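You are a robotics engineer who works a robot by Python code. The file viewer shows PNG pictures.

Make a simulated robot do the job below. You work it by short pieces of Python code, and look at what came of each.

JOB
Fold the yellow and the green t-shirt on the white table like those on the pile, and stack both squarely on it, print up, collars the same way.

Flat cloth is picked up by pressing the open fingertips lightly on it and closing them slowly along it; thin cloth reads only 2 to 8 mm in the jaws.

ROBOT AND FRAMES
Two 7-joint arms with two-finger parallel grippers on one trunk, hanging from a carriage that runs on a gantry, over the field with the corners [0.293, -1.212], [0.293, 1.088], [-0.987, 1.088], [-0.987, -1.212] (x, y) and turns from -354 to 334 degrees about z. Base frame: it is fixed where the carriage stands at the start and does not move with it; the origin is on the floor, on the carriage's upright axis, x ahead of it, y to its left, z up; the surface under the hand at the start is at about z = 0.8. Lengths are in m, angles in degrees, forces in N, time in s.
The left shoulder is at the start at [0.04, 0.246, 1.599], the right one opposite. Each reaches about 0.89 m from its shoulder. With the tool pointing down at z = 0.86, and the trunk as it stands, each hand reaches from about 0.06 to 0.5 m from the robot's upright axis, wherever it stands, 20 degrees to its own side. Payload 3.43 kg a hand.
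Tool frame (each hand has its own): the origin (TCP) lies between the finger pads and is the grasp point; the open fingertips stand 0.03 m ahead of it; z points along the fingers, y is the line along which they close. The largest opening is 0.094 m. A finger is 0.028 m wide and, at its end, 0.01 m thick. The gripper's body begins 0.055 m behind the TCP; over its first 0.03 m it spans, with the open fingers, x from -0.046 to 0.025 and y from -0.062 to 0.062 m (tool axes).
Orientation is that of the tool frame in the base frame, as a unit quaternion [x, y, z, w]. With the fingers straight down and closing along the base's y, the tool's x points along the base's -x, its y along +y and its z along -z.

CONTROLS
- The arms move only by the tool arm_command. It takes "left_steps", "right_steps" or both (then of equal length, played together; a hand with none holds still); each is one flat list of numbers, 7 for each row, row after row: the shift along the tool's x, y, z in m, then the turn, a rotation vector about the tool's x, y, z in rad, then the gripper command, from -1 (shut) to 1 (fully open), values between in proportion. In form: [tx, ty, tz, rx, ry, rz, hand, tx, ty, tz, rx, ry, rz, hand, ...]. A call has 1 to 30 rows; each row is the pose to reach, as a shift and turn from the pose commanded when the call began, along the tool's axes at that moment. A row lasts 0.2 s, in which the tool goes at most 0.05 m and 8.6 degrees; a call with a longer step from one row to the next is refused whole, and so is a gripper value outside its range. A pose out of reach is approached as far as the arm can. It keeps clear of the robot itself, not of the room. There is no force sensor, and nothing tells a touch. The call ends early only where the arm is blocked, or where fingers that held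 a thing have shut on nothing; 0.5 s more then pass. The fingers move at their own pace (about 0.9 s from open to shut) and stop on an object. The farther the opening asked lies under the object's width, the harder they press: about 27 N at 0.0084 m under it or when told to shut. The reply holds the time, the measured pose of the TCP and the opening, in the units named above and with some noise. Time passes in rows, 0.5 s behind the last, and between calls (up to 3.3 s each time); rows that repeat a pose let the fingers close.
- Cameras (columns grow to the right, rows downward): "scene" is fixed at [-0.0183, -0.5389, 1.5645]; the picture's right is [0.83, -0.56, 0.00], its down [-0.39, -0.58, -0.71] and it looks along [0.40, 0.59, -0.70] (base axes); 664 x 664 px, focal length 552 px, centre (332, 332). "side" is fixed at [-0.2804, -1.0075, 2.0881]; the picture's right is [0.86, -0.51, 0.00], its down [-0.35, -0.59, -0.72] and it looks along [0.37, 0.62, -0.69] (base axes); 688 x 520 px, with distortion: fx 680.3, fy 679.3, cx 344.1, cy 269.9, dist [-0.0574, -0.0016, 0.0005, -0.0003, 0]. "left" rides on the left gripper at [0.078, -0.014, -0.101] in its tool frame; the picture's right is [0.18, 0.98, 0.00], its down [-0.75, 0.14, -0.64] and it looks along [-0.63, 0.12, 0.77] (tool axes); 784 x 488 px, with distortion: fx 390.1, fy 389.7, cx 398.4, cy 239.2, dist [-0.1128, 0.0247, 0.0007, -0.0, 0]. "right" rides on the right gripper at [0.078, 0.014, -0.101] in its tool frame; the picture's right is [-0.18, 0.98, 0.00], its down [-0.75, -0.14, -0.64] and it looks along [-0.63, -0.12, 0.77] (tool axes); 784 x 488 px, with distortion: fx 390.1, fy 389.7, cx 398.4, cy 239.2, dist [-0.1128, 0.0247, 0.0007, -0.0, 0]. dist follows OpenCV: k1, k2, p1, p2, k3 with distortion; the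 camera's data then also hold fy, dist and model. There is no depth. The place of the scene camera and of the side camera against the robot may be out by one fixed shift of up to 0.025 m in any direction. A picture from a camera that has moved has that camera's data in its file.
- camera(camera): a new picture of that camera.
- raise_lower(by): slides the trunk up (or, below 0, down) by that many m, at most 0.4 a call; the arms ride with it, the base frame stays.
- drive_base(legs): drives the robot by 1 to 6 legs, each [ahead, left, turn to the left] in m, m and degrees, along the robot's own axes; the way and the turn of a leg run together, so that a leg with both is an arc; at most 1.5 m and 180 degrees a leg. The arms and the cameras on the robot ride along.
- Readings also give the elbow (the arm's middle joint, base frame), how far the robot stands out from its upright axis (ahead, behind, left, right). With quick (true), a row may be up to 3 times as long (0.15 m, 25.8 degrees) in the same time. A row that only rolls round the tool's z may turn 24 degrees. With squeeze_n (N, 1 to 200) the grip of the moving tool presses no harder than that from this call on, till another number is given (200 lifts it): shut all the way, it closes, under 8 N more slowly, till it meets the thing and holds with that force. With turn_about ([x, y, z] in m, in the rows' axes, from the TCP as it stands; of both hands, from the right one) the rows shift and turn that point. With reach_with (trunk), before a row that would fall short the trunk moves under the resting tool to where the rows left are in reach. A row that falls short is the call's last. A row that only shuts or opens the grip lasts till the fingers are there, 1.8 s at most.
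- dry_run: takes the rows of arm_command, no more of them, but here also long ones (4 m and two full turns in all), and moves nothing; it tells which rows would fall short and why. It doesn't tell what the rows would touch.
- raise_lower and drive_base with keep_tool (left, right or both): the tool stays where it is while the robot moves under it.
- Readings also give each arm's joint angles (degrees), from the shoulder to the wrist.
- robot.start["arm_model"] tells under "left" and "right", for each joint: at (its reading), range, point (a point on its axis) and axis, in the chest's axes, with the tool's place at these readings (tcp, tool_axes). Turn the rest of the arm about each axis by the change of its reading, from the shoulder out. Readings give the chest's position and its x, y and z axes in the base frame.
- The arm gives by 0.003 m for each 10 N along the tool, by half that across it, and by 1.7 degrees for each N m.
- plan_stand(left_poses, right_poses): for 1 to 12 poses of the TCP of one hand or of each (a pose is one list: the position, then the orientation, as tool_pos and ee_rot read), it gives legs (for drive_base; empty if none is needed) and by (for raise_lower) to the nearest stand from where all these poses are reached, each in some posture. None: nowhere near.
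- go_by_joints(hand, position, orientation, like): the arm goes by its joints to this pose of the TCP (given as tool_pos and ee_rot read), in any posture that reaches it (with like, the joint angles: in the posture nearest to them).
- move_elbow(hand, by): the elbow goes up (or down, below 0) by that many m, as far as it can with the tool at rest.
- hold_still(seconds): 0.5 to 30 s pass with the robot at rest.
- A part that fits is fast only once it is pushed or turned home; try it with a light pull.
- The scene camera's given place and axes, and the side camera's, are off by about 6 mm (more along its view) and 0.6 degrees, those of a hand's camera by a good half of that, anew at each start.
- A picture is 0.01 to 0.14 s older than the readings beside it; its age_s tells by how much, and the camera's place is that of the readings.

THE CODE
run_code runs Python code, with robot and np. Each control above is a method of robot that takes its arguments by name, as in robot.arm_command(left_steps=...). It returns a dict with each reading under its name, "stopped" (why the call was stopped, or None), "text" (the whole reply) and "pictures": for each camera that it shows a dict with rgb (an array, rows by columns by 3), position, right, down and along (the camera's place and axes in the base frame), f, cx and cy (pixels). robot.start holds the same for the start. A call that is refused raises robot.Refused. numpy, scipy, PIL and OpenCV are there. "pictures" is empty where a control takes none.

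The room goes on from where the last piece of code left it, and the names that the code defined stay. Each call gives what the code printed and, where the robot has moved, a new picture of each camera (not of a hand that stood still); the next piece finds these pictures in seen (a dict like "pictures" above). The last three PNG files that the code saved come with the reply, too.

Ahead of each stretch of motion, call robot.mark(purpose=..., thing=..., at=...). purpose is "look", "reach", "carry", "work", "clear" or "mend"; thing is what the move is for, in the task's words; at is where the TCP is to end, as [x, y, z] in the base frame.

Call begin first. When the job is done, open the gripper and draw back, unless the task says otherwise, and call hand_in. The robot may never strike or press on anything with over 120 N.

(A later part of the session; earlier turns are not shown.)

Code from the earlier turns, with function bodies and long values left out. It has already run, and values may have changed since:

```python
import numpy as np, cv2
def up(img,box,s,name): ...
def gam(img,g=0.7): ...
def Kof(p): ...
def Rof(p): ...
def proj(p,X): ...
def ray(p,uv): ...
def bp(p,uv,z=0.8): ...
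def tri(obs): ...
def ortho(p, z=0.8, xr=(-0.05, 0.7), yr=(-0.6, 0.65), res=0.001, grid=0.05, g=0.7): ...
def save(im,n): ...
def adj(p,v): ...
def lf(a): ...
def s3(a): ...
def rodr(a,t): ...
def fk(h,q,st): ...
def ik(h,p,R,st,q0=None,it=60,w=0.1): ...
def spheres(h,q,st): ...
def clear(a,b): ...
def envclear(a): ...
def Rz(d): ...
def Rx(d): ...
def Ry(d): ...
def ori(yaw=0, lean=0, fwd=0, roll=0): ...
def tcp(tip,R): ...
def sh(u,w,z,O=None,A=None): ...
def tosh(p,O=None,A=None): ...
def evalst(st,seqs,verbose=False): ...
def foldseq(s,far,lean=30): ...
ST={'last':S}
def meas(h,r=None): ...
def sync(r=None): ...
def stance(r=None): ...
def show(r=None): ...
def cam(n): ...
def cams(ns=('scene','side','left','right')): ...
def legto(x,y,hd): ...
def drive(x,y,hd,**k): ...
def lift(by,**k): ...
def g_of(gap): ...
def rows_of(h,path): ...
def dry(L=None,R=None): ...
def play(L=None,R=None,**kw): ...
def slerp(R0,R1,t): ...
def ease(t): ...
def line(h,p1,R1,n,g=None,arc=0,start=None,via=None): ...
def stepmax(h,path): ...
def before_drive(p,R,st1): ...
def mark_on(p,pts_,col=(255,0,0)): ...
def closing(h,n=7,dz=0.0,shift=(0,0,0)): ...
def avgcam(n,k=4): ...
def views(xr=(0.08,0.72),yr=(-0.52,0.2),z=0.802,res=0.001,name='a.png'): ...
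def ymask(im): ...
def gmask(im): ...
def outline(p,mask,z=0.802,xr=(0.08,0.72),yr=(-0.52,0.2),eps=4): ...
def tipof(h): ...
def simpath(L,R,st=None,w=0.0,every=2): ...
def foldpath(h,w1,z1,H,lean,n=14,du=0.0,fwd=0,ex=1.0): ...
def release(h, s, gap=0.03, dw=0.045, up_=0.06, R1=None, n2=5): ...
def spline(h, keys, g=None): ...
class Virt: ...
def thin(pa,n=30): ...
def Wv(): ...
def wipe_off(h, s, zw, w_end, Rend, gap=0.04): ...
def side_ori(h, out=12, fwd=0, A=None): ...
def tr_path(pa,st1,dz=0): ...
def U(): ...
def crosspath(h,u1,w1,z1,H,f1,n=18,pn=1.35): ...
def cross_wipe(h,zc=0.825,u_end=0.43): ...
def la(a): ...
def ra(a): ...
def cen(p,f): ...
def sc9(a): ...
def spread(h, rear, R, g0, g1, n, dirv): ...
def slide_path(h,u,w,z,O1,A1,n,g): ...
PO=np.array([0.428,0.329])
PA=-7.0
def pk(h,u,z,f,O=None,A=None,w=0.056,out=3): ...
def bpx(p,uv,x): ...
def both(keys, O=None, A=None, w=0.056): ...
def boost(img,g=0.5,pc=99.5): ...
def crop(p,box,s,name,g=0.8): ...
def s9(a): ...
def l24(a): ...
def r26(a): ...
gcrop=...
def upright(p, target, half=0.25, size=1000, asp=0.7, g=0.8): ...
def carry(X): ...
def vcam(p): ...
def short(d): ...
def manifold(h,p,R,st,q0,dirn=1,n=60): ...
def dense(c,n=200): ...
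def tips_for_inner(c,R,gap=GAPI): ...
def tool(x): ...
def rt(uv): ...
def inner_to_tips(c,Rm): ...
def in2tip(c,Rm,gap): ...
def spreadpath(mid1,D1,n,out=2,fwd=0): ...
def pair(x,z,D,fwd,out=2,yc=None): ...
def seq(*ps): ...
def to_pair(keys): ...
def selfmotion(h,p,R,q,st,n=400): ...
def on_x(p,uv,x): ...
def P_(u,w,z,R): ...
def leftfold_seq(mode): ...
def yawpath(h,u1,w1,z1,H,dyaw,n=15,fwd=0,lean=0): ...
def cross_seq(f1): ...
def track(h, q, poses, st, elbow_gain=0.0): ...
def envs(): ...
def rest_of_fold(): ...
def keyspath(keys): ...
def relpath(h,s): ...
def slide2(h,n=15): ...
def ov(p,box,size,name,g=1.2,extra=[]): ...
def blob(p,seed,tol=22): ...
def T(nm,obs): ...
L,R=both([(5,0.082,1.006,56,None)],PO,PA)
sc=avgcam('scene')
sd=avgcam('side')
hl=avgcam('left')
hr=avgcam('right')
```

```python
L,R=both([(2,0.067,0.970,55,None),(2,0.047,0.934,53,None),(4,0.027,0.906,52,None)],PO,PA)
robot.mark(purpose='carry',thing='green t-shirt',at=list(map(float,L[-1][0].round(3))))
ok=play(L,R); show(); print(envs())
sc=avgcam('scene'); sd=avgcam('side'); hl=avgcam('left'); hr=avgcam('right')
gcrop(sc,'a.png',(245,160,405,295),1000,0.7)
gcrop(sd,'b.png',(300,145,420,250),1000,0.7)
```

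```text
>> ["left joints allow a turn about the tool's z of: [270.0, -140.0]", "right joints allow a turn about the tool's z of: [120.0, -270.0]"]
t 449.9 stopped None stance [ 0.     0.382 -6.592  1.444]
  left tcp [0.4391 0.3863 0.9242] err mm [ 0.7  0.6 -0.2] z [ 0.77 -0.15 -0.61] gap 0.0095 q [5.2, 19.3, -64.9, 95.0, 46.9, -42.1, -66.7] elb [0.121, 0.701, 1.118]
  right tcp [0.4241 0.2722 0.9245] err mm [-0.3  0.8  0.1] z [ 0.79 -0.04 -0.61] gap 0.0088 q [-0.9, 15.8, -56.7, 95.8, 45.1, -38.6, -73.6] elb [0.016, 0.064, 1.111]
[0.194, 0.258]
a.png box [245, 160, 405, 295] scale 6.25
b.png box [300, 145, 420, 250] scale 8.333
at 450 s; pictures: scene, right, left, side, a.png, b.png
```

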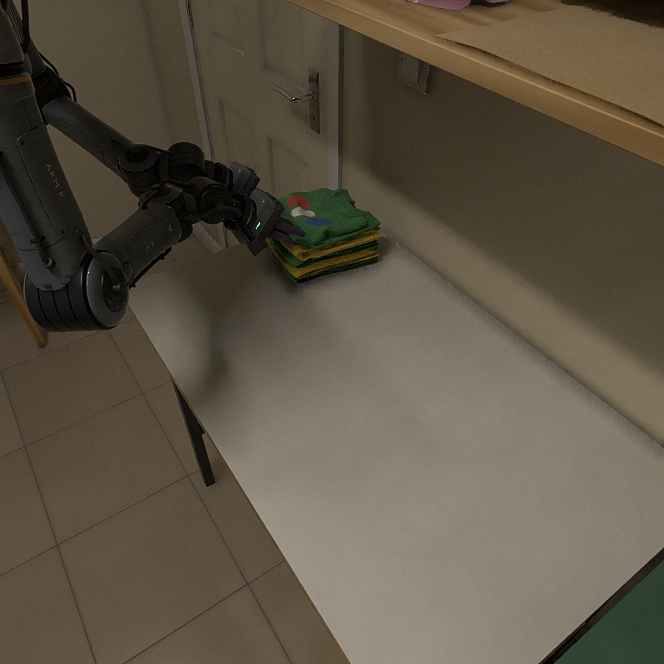

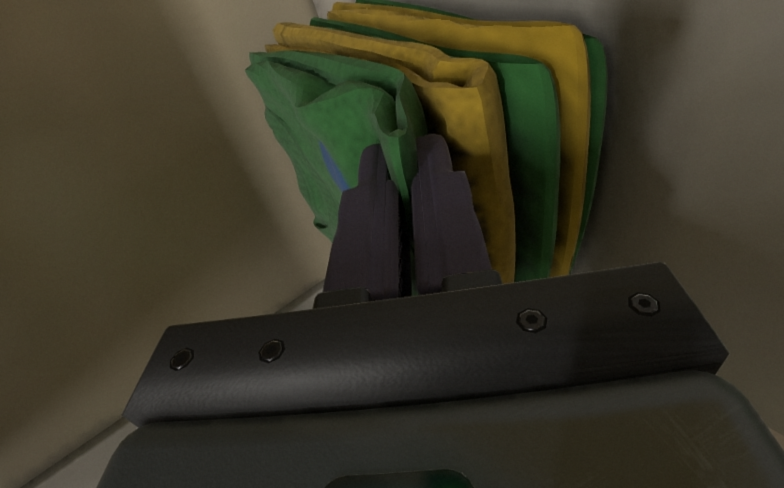

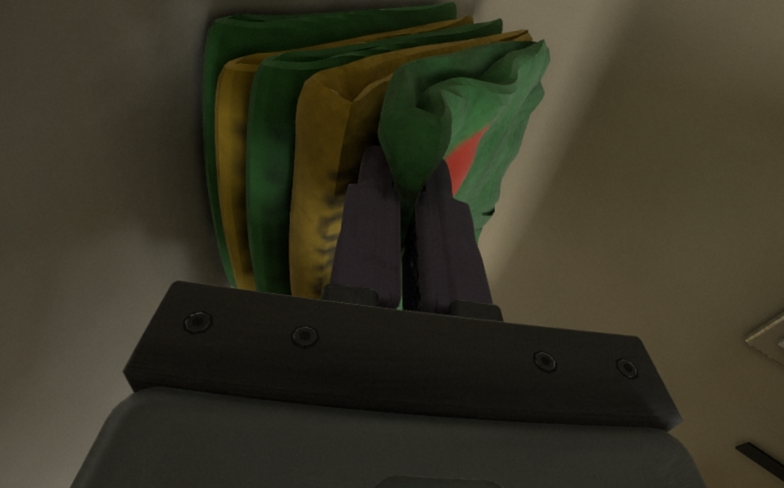

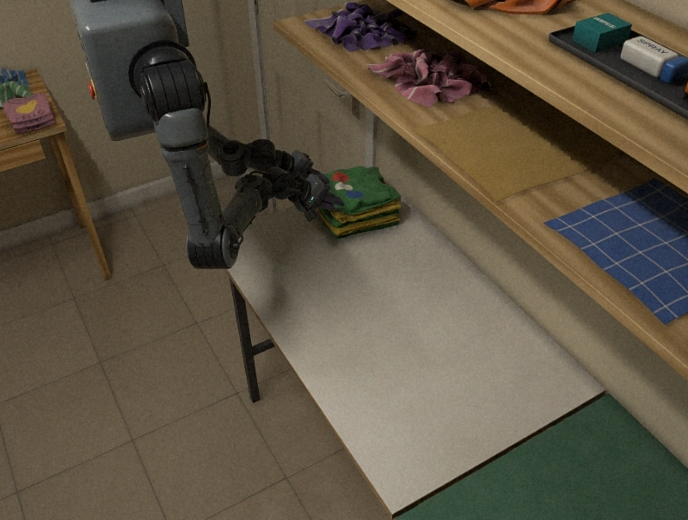

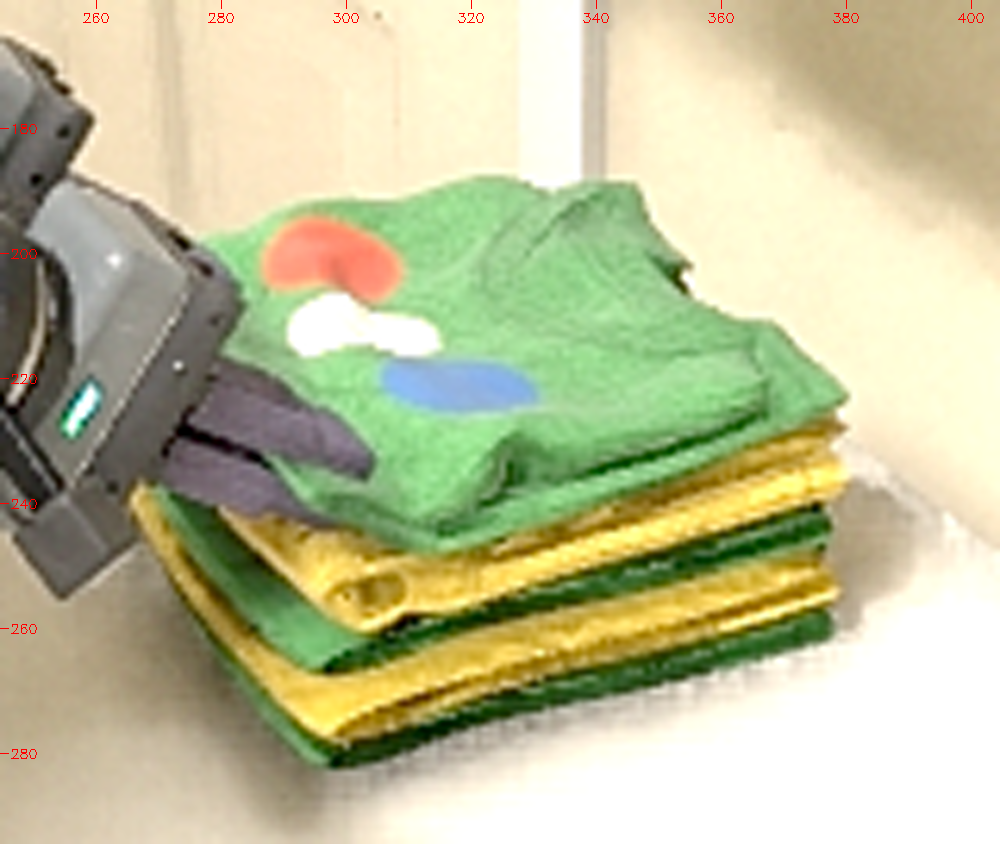

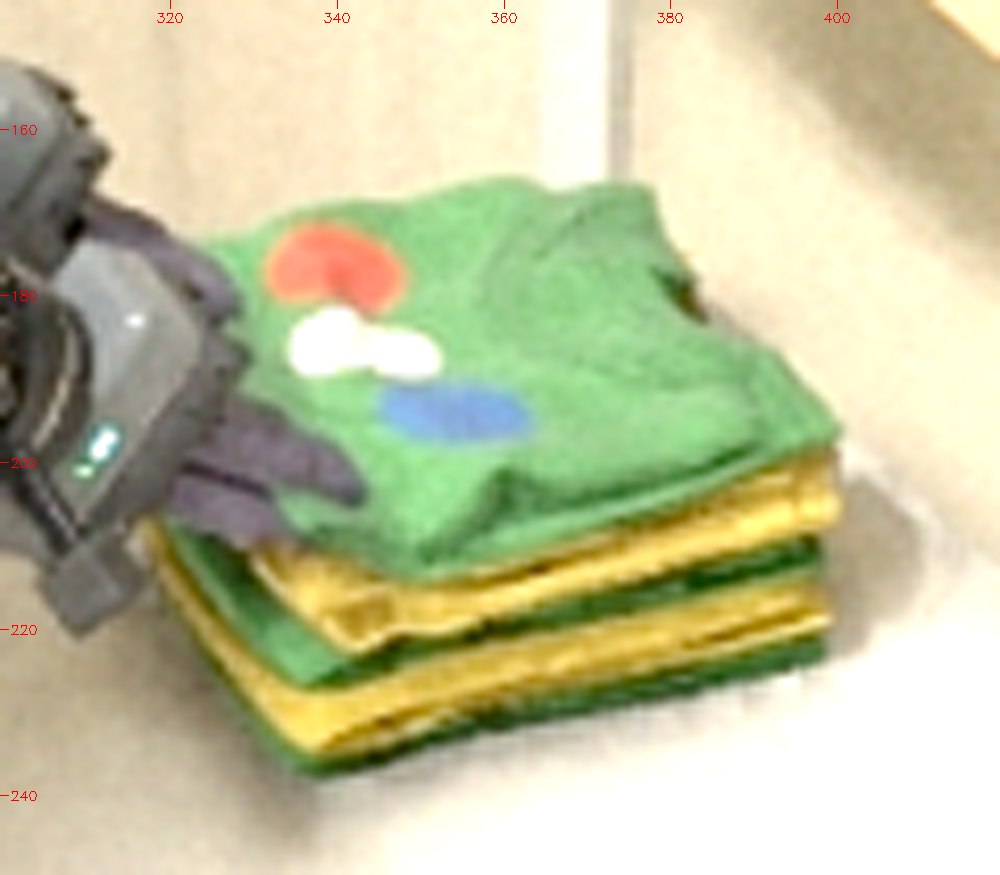

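```python
L,R=both([(1,0.029,0.908,52,g_of(0.038)),(3,0.034,0.916,52,None),(6,-0.026,0.915,52,None),(4,-0.07,0.97,50,None)],PO,PA)
print(stepmax('left',L),dry(L,R)[:100])
robot.mark(purpose='clear',thing='green t-shirt',at=list(map(float,L[-1][0].round(3))))
ok=play(L,R); show(); print(envs())
sc=avgcam('scene'); sd=avgcam('side'); hl=avgcam('left'); hr=avgcam('right')
gcrop(sc,'a.png',(245,160,405,295),1000,0.7)
gcrop(sd,'b.png',(300,145,420,250),1000,0.7)
```

```text
(np.float64(0.023), np.float64(0.5)) every row is in reach
  >> ["left joints allow a turn about the tool's z of: [90.0, -240.0]", "right joints allow a turn about the tool's z of: [200.0, -80.0]"]
t 453.3 stopped None stance [ 0.     0.382 -6.592  1.443]
  left tcp [0.3437 0.3982 0.9891] err mm [ 0.9  0.7 -0.2] z [ 0.75 -0.15 -0.64] gap 0.0374 q [-4.0, 21.3, -70.8, 115.3, 69.8, -44.0, -90.5] elb [0.067, 0.718, 1.117]
  right tcp [0.3286 0.2832 0.99  ] err mm [-0.1  0.   0.7] z [ 0.77 -0.04 -0.64] gap 0.0378 q [-10.8, 18.1, -63.2, 116.3, 65.6, -40.8, -94.8] elb [-0.045, 0.06, 1.116]
[0.202, 0.249]
a.png box [245, 160, 405, 295] scale 6.25
b.png box [300, 145, 420, 250] scale 8.333
at 453 s; pictures: scene, right, left, side, a.png, b.png
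```

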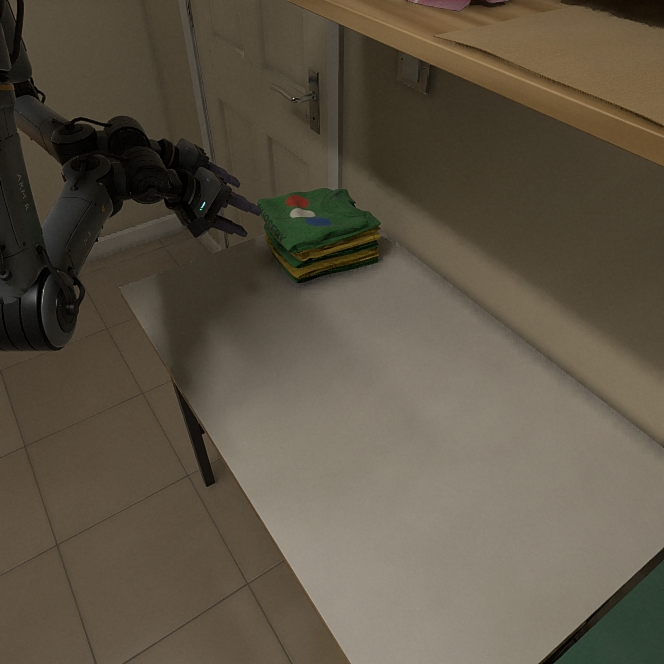

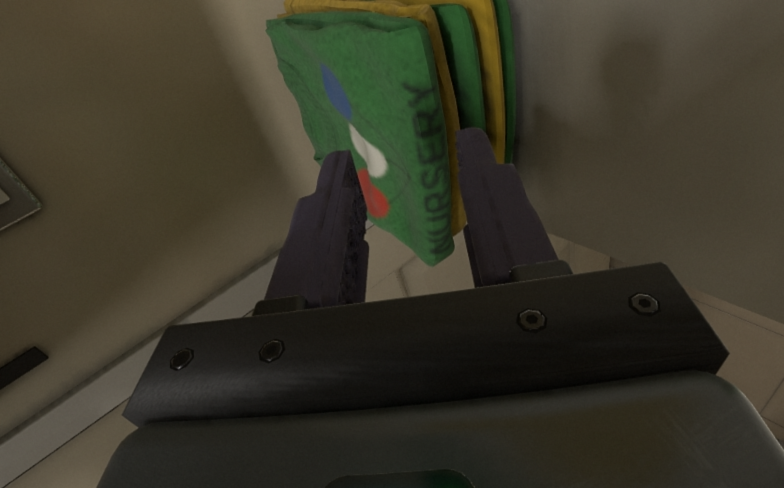

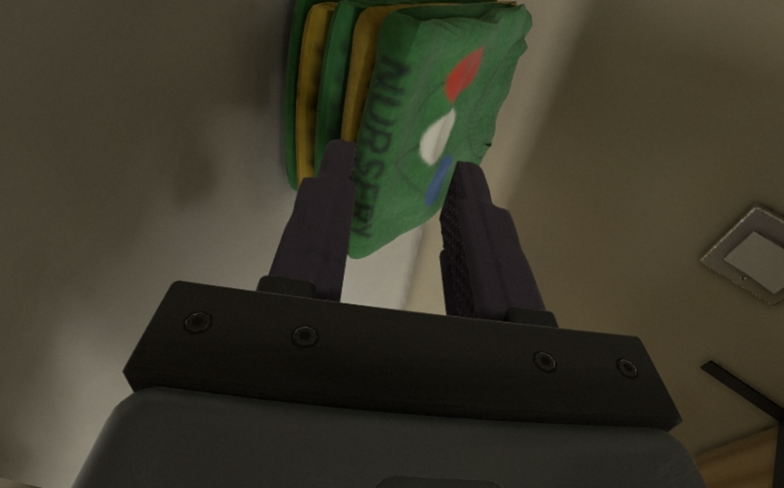

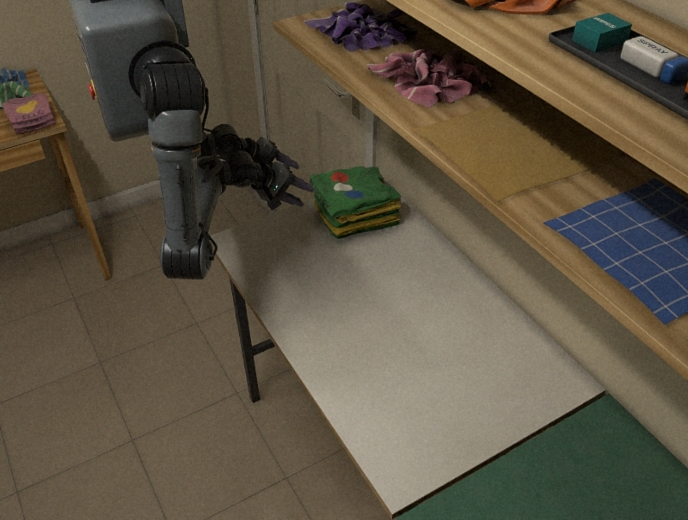

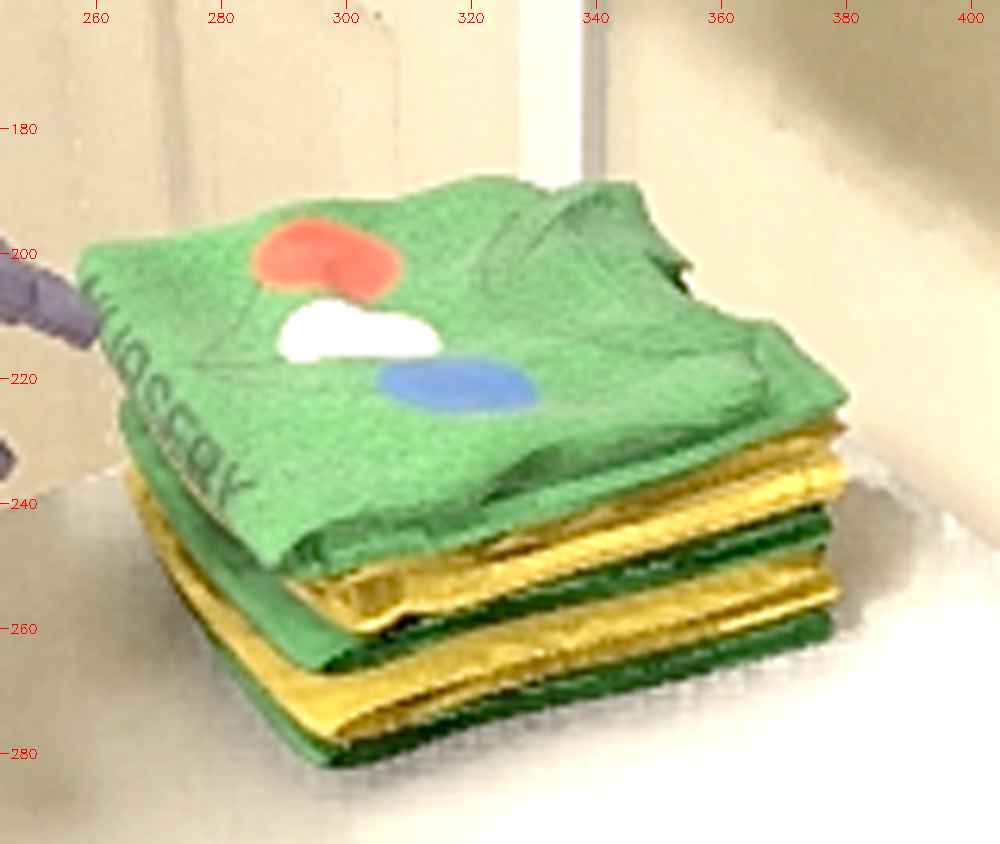

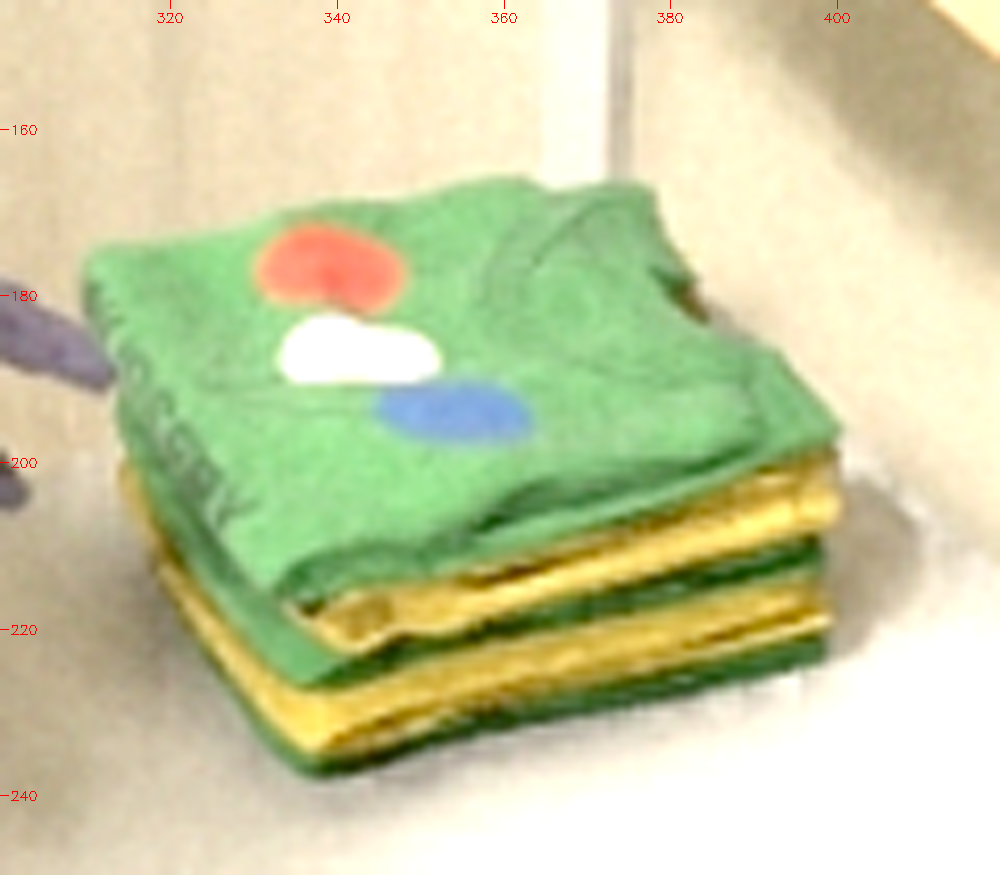

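```python
gcrop(hl,'a.png',(270,0,550,280),1000,0.6)
gcrop(hr,'b.png',(250,0,530,280),1000,0.6)
ims=[ortho(p,0.905,(0.38,0.68),(0.17,0.47),0.0006) for p in (sc,sd,hl,hr)]
save(np.vstack([np.hstack(ims[:2]),np.hstack(ims[2:])]),'c.png')
```

```text
a.png box [270, 0, 550, 280] scale 3.571
b.png box [250, 0, 530, 280] scale 3.571
at 453 s; pictures: a.png, b.png, c.png
```

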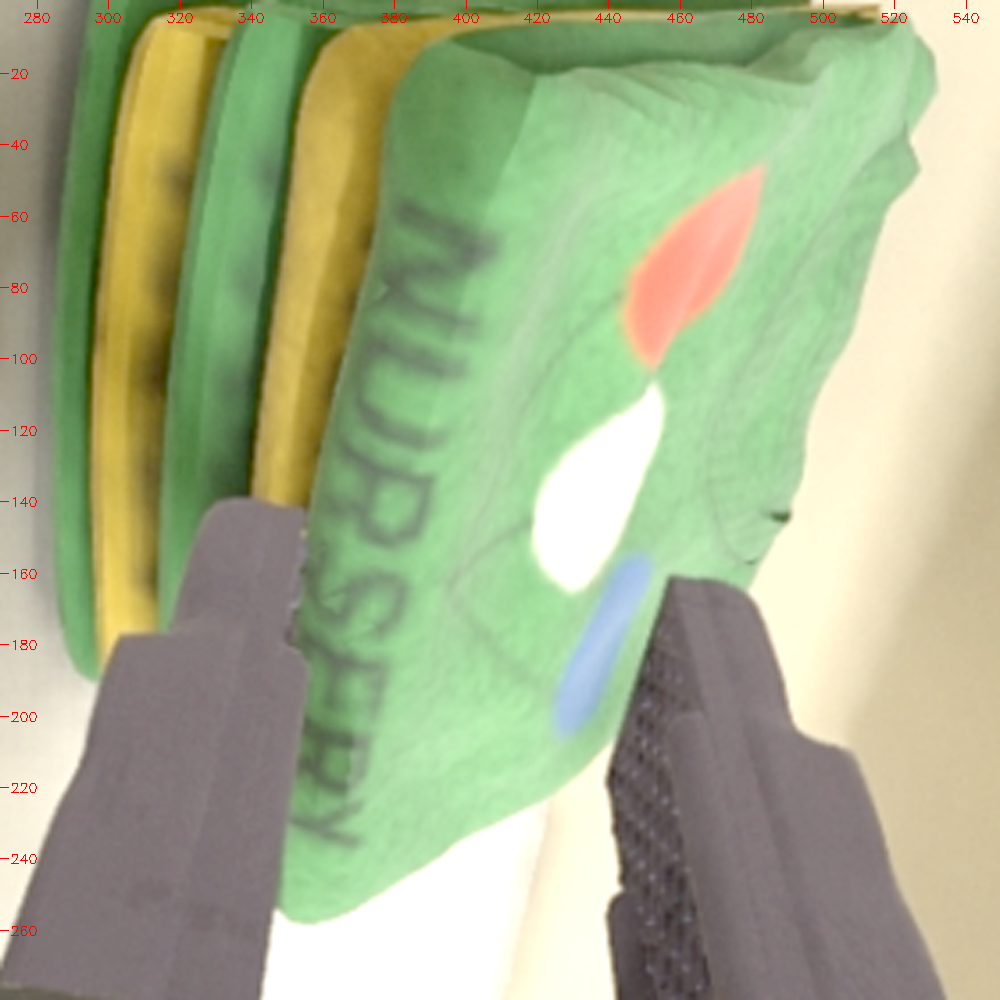

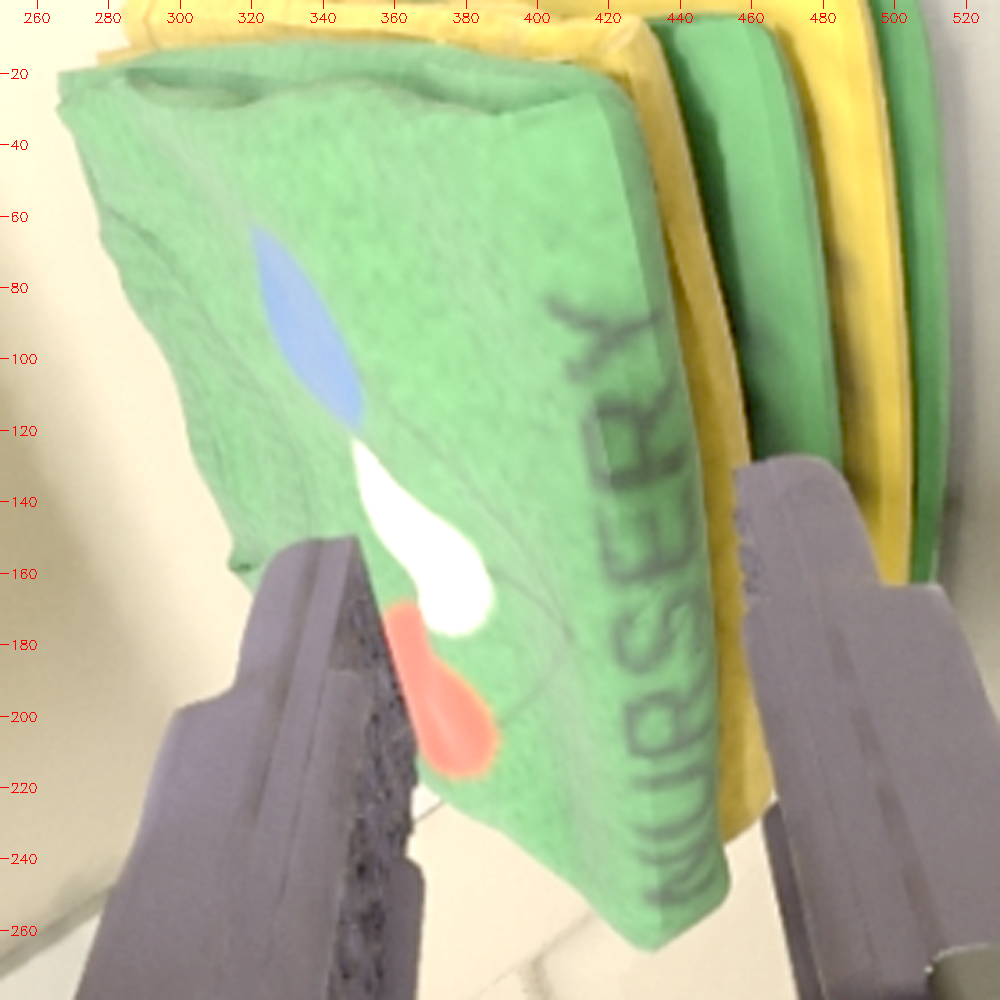

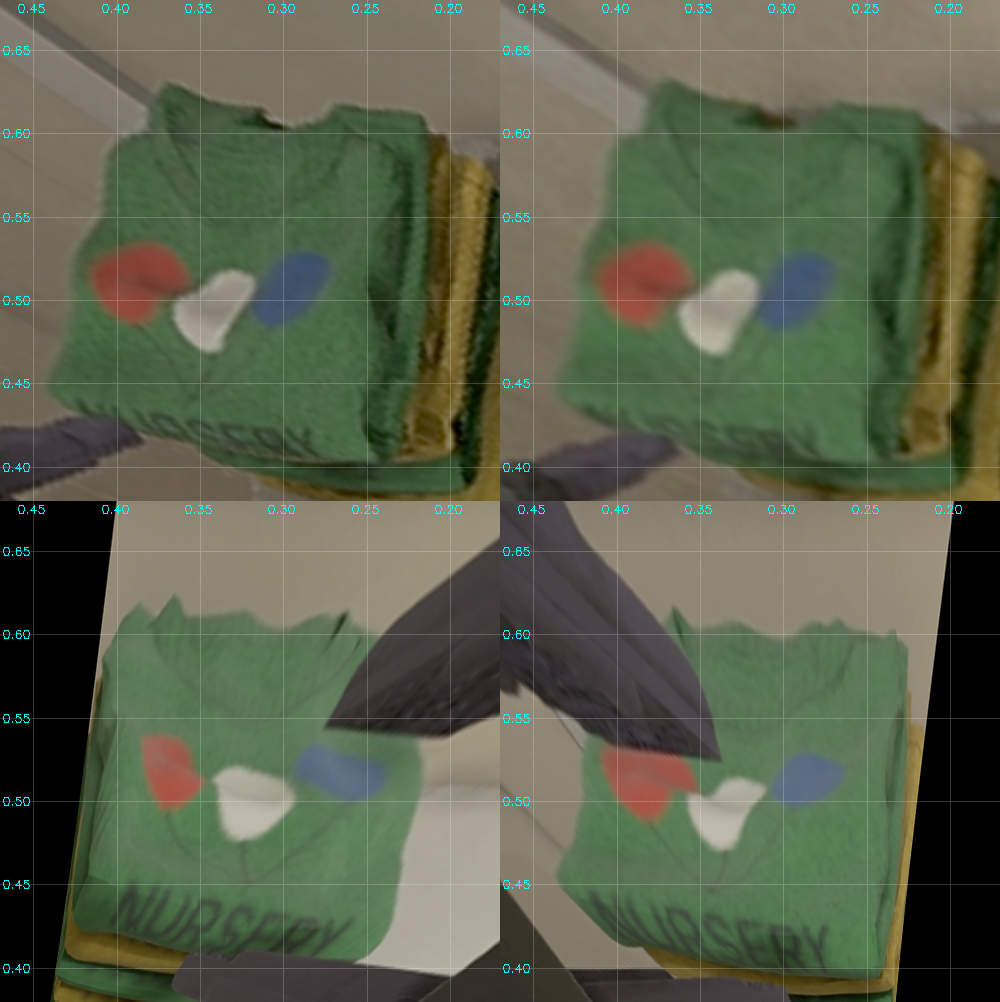

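```python
T('fold right corner',[(sc,(288,248)),(hr,(418,26)),(hl,(354,257))])
T('fold left corner',[(sc,(258,200)),(hl,(405,14)),(hr,(436,263))])
T('hem right corner',[(sc,(380,223)),(hr,(266,20))])
T('string knot',[(sc,(276,218)),(hl,(395,163)),(hr,(409,176))])
T('collar low point',[(sc,(327,211)),(hl,(468,122)),(hr,(337,147))])
for uv in ((65,130),(40,70),(108,278)):
    print(uv,np.round(bp(sd,np.array(uv,float),0.75 if uv[1]<200 else 0.0),2))
print([l for l in ST['last']['text'].split('\n') if 'stand' in l or 'behind' in l])
L,R=both([(5,-0.095,0.965,52,1.0)],PO,PA)
st=stance()
for h,pa in (('left',L),('right',R)):
    q=track(h,np.radians(ST['last'][h+'_joint angles']),[(p,Rm) for p,Rm,g in pa],st); print(h,np.degrees(q).round(),round(envclear(spheres(h,q,st)),3))
print(dry(L,R)[:100])
```

```text
fold right corner [0.408  0.2471 0.9039] [[-0.0099 -0.0838]] [array([0.8, 1.1]), array([-6.6,  7.5]), array([-4.1,  1.5])]
fold left corner [0.4381 0.4253 0.9095] [[-0.0017  0.0968]] [array([0.5, 1.7]), array([2.3, 0.2]), array([-1. ,  3.7])]
hem right corner [0.618  0.2272 0.8957] [[ 0.201  -0.0779]] [array([0. , 0.5]), array([-0.8,  0.9])]
string knot [0.4325 0.3362 0.9163] [[0.0036 0.0077]] [array([0.5, 0.8]), array([-2.1,  0.3]), array([-2.5,  3.5])]
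collar low point [0.5407 0.3254 0.907 ] [[0.1123 0.0101]] [array([-3.5, -2. ]), array([ 0.9, -5.6]), array([ -3.8, -11.8])]
(65, 130) [[-0.09  1.33  0.75]]
(40, 70) [[-0.07  1.85  0.75]]
(108, 278) [[-0.11  1.33  0.  ]]
['stands out: [0.38, 0.09, 0.41, 0.4]']
left [ -7.  22. -74. 115.  73. -38. -91.] 0.202
right [-14.  19. -66. 116.  67. -35. -94.] 0.258
every row is in reach
at 453 s; pictures: scene, side
```

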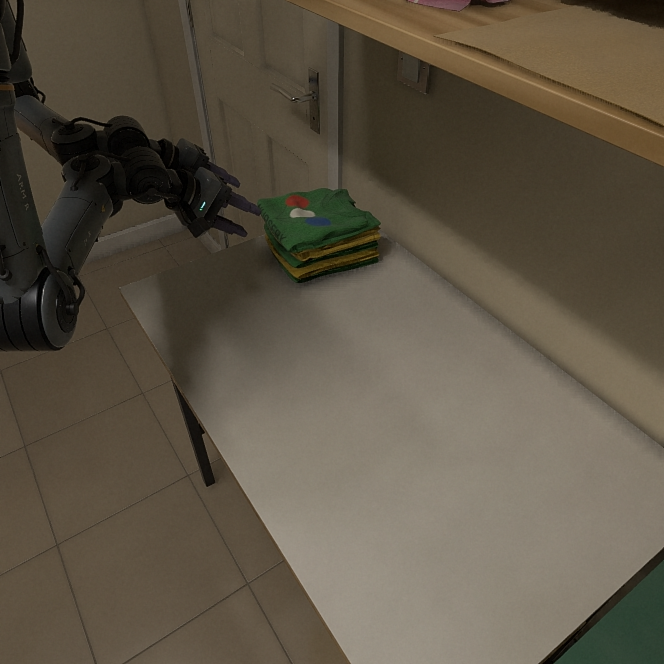

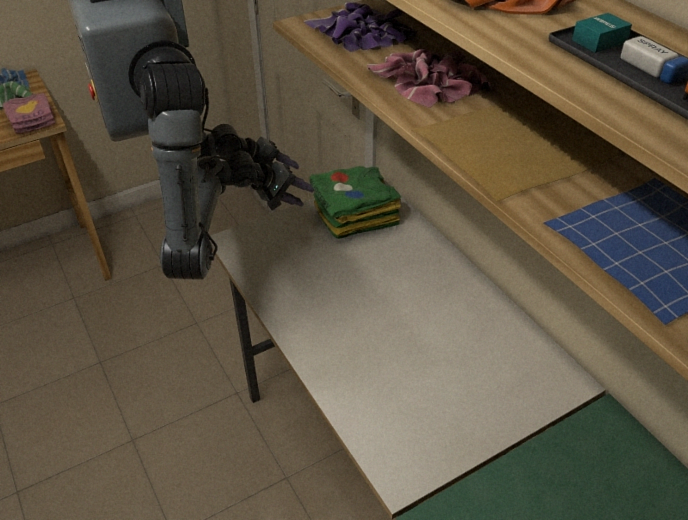

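```python
robot.mark(purpose='clear',thing='green t-shirt',at=[0.17,0.418,0.984])
ok=play(L,R)
if ok:
    r=robot.drive_base(legs=[[-0.15,0,0]]); ST['last']=r; sync()
show()
sc=avgcam('scene'); sd=avgcam('side')
gcrop(sc,'a.png',(245,160,405,295),1000,0.7)
s0=robot.start['pictures']['side']['rgb']
save(np.hstack([np.array(s0),np.array(sd['rgb']).astype(np.uint8)]),'b.png')
```

```text
>> ["left joints allow a turn about the tool's z of: [80.0, -270.0]", "right joints allow a turn about the tool's z of: [240.0, -80.0]"]
t 456.7 stopped None stance [-0.148  0.399 -6.592  1.444]
  left tcp [0.1698 0.4183 0.9833] err mm [0. 0. 0.] z [ 0.77 -0.15 -0.62] gap 0.0934 q [-9.4, 21.0, -70.3, 115.4, 69.6, -37.2, -91.4] elb [-0.112, 0.737, 1.12]
  right tcp [0.1558 0.3038 0.9838] err mm [0. 0. 0.] z [ 0.79 -0.04 -0.62] gap 0.0934 q [-13.6, 19.4, -65.7, 116.0, 66.7, -34.9, -93.3] elb [-0.211, 0.072, 1.122]
a.png box [245, 160, 405, 295] scale 6.25
at 457 s; pictures: scene, right, left, side, a.png, b.png
```

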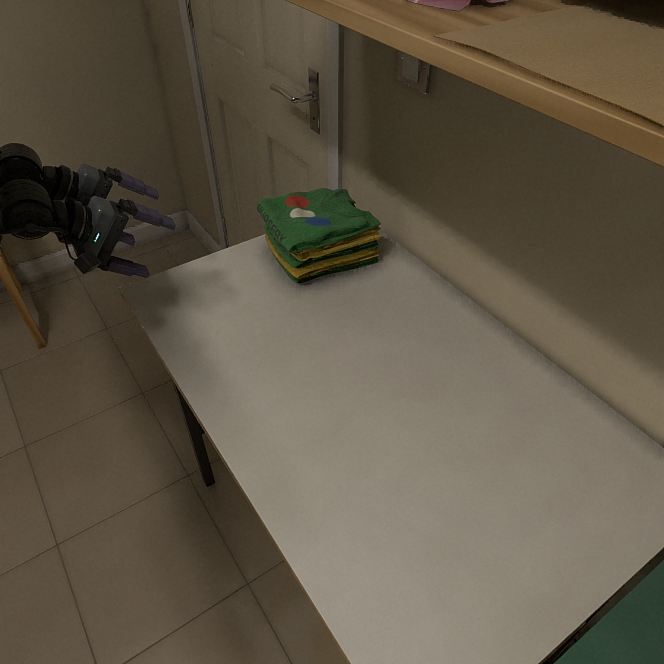

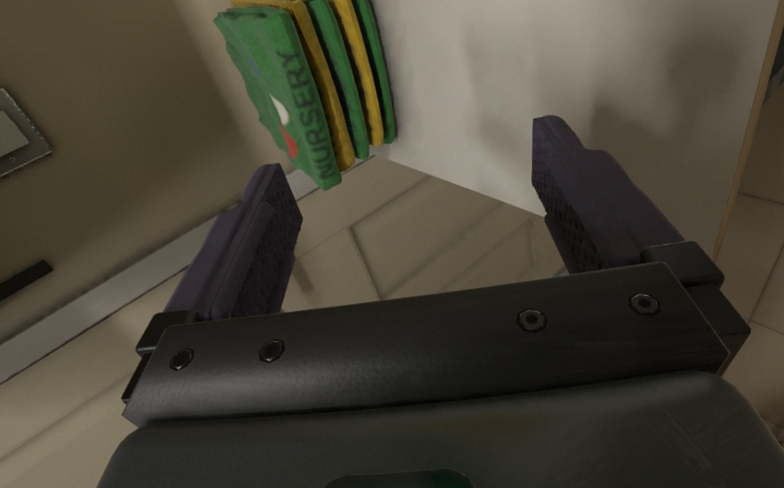

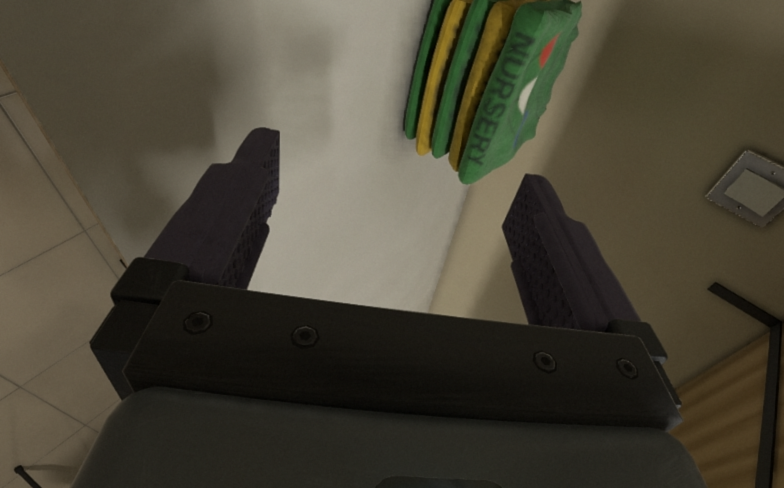

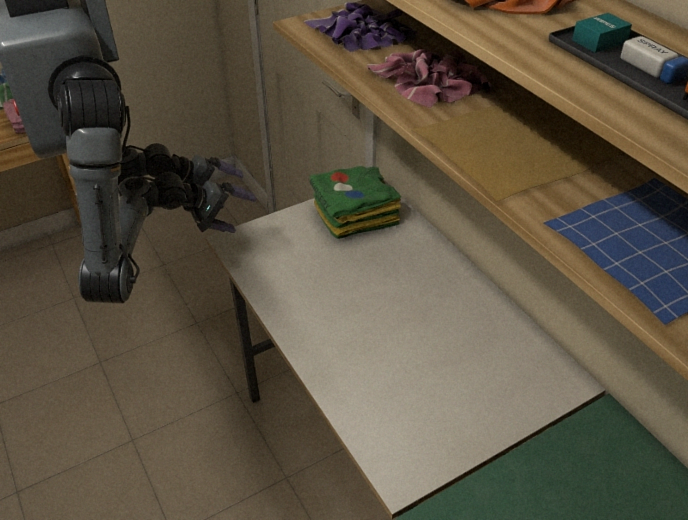

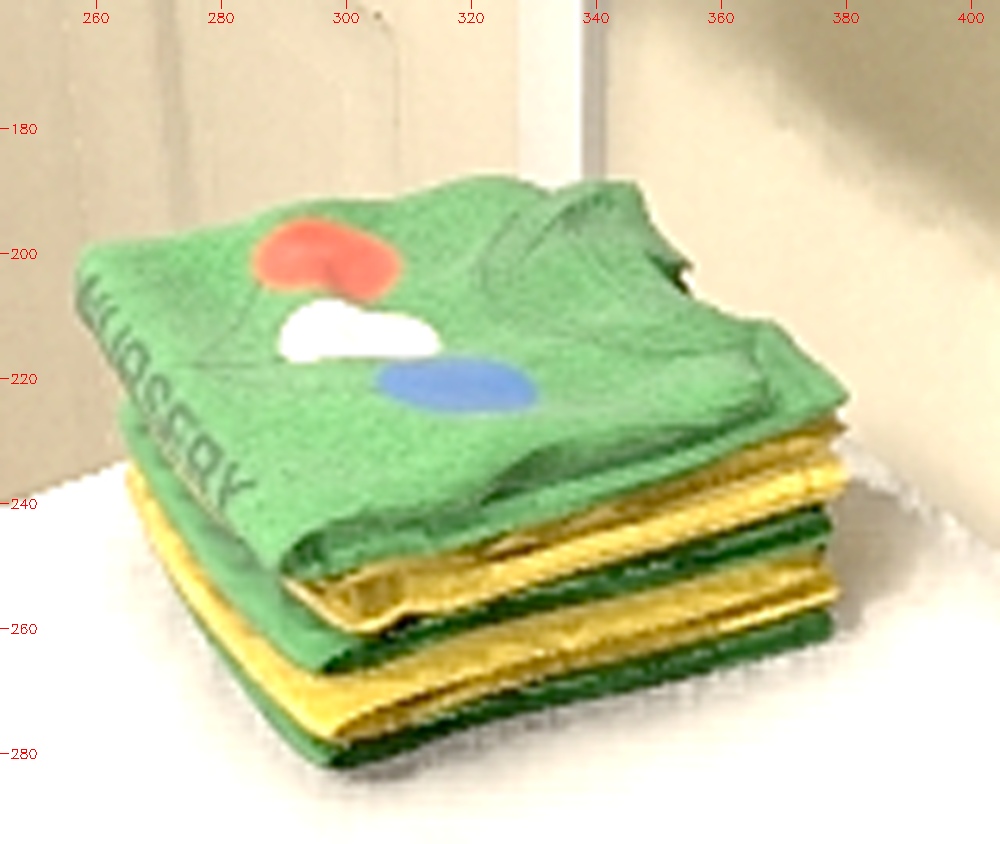

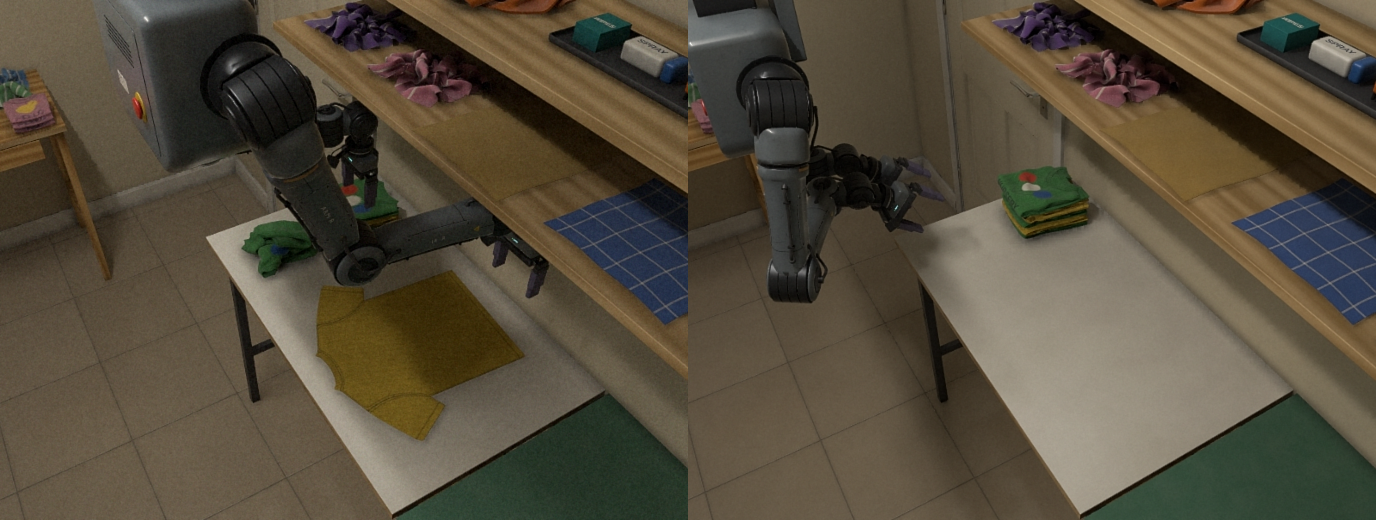

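Request:
hand_in()

```text
Handed in.
```

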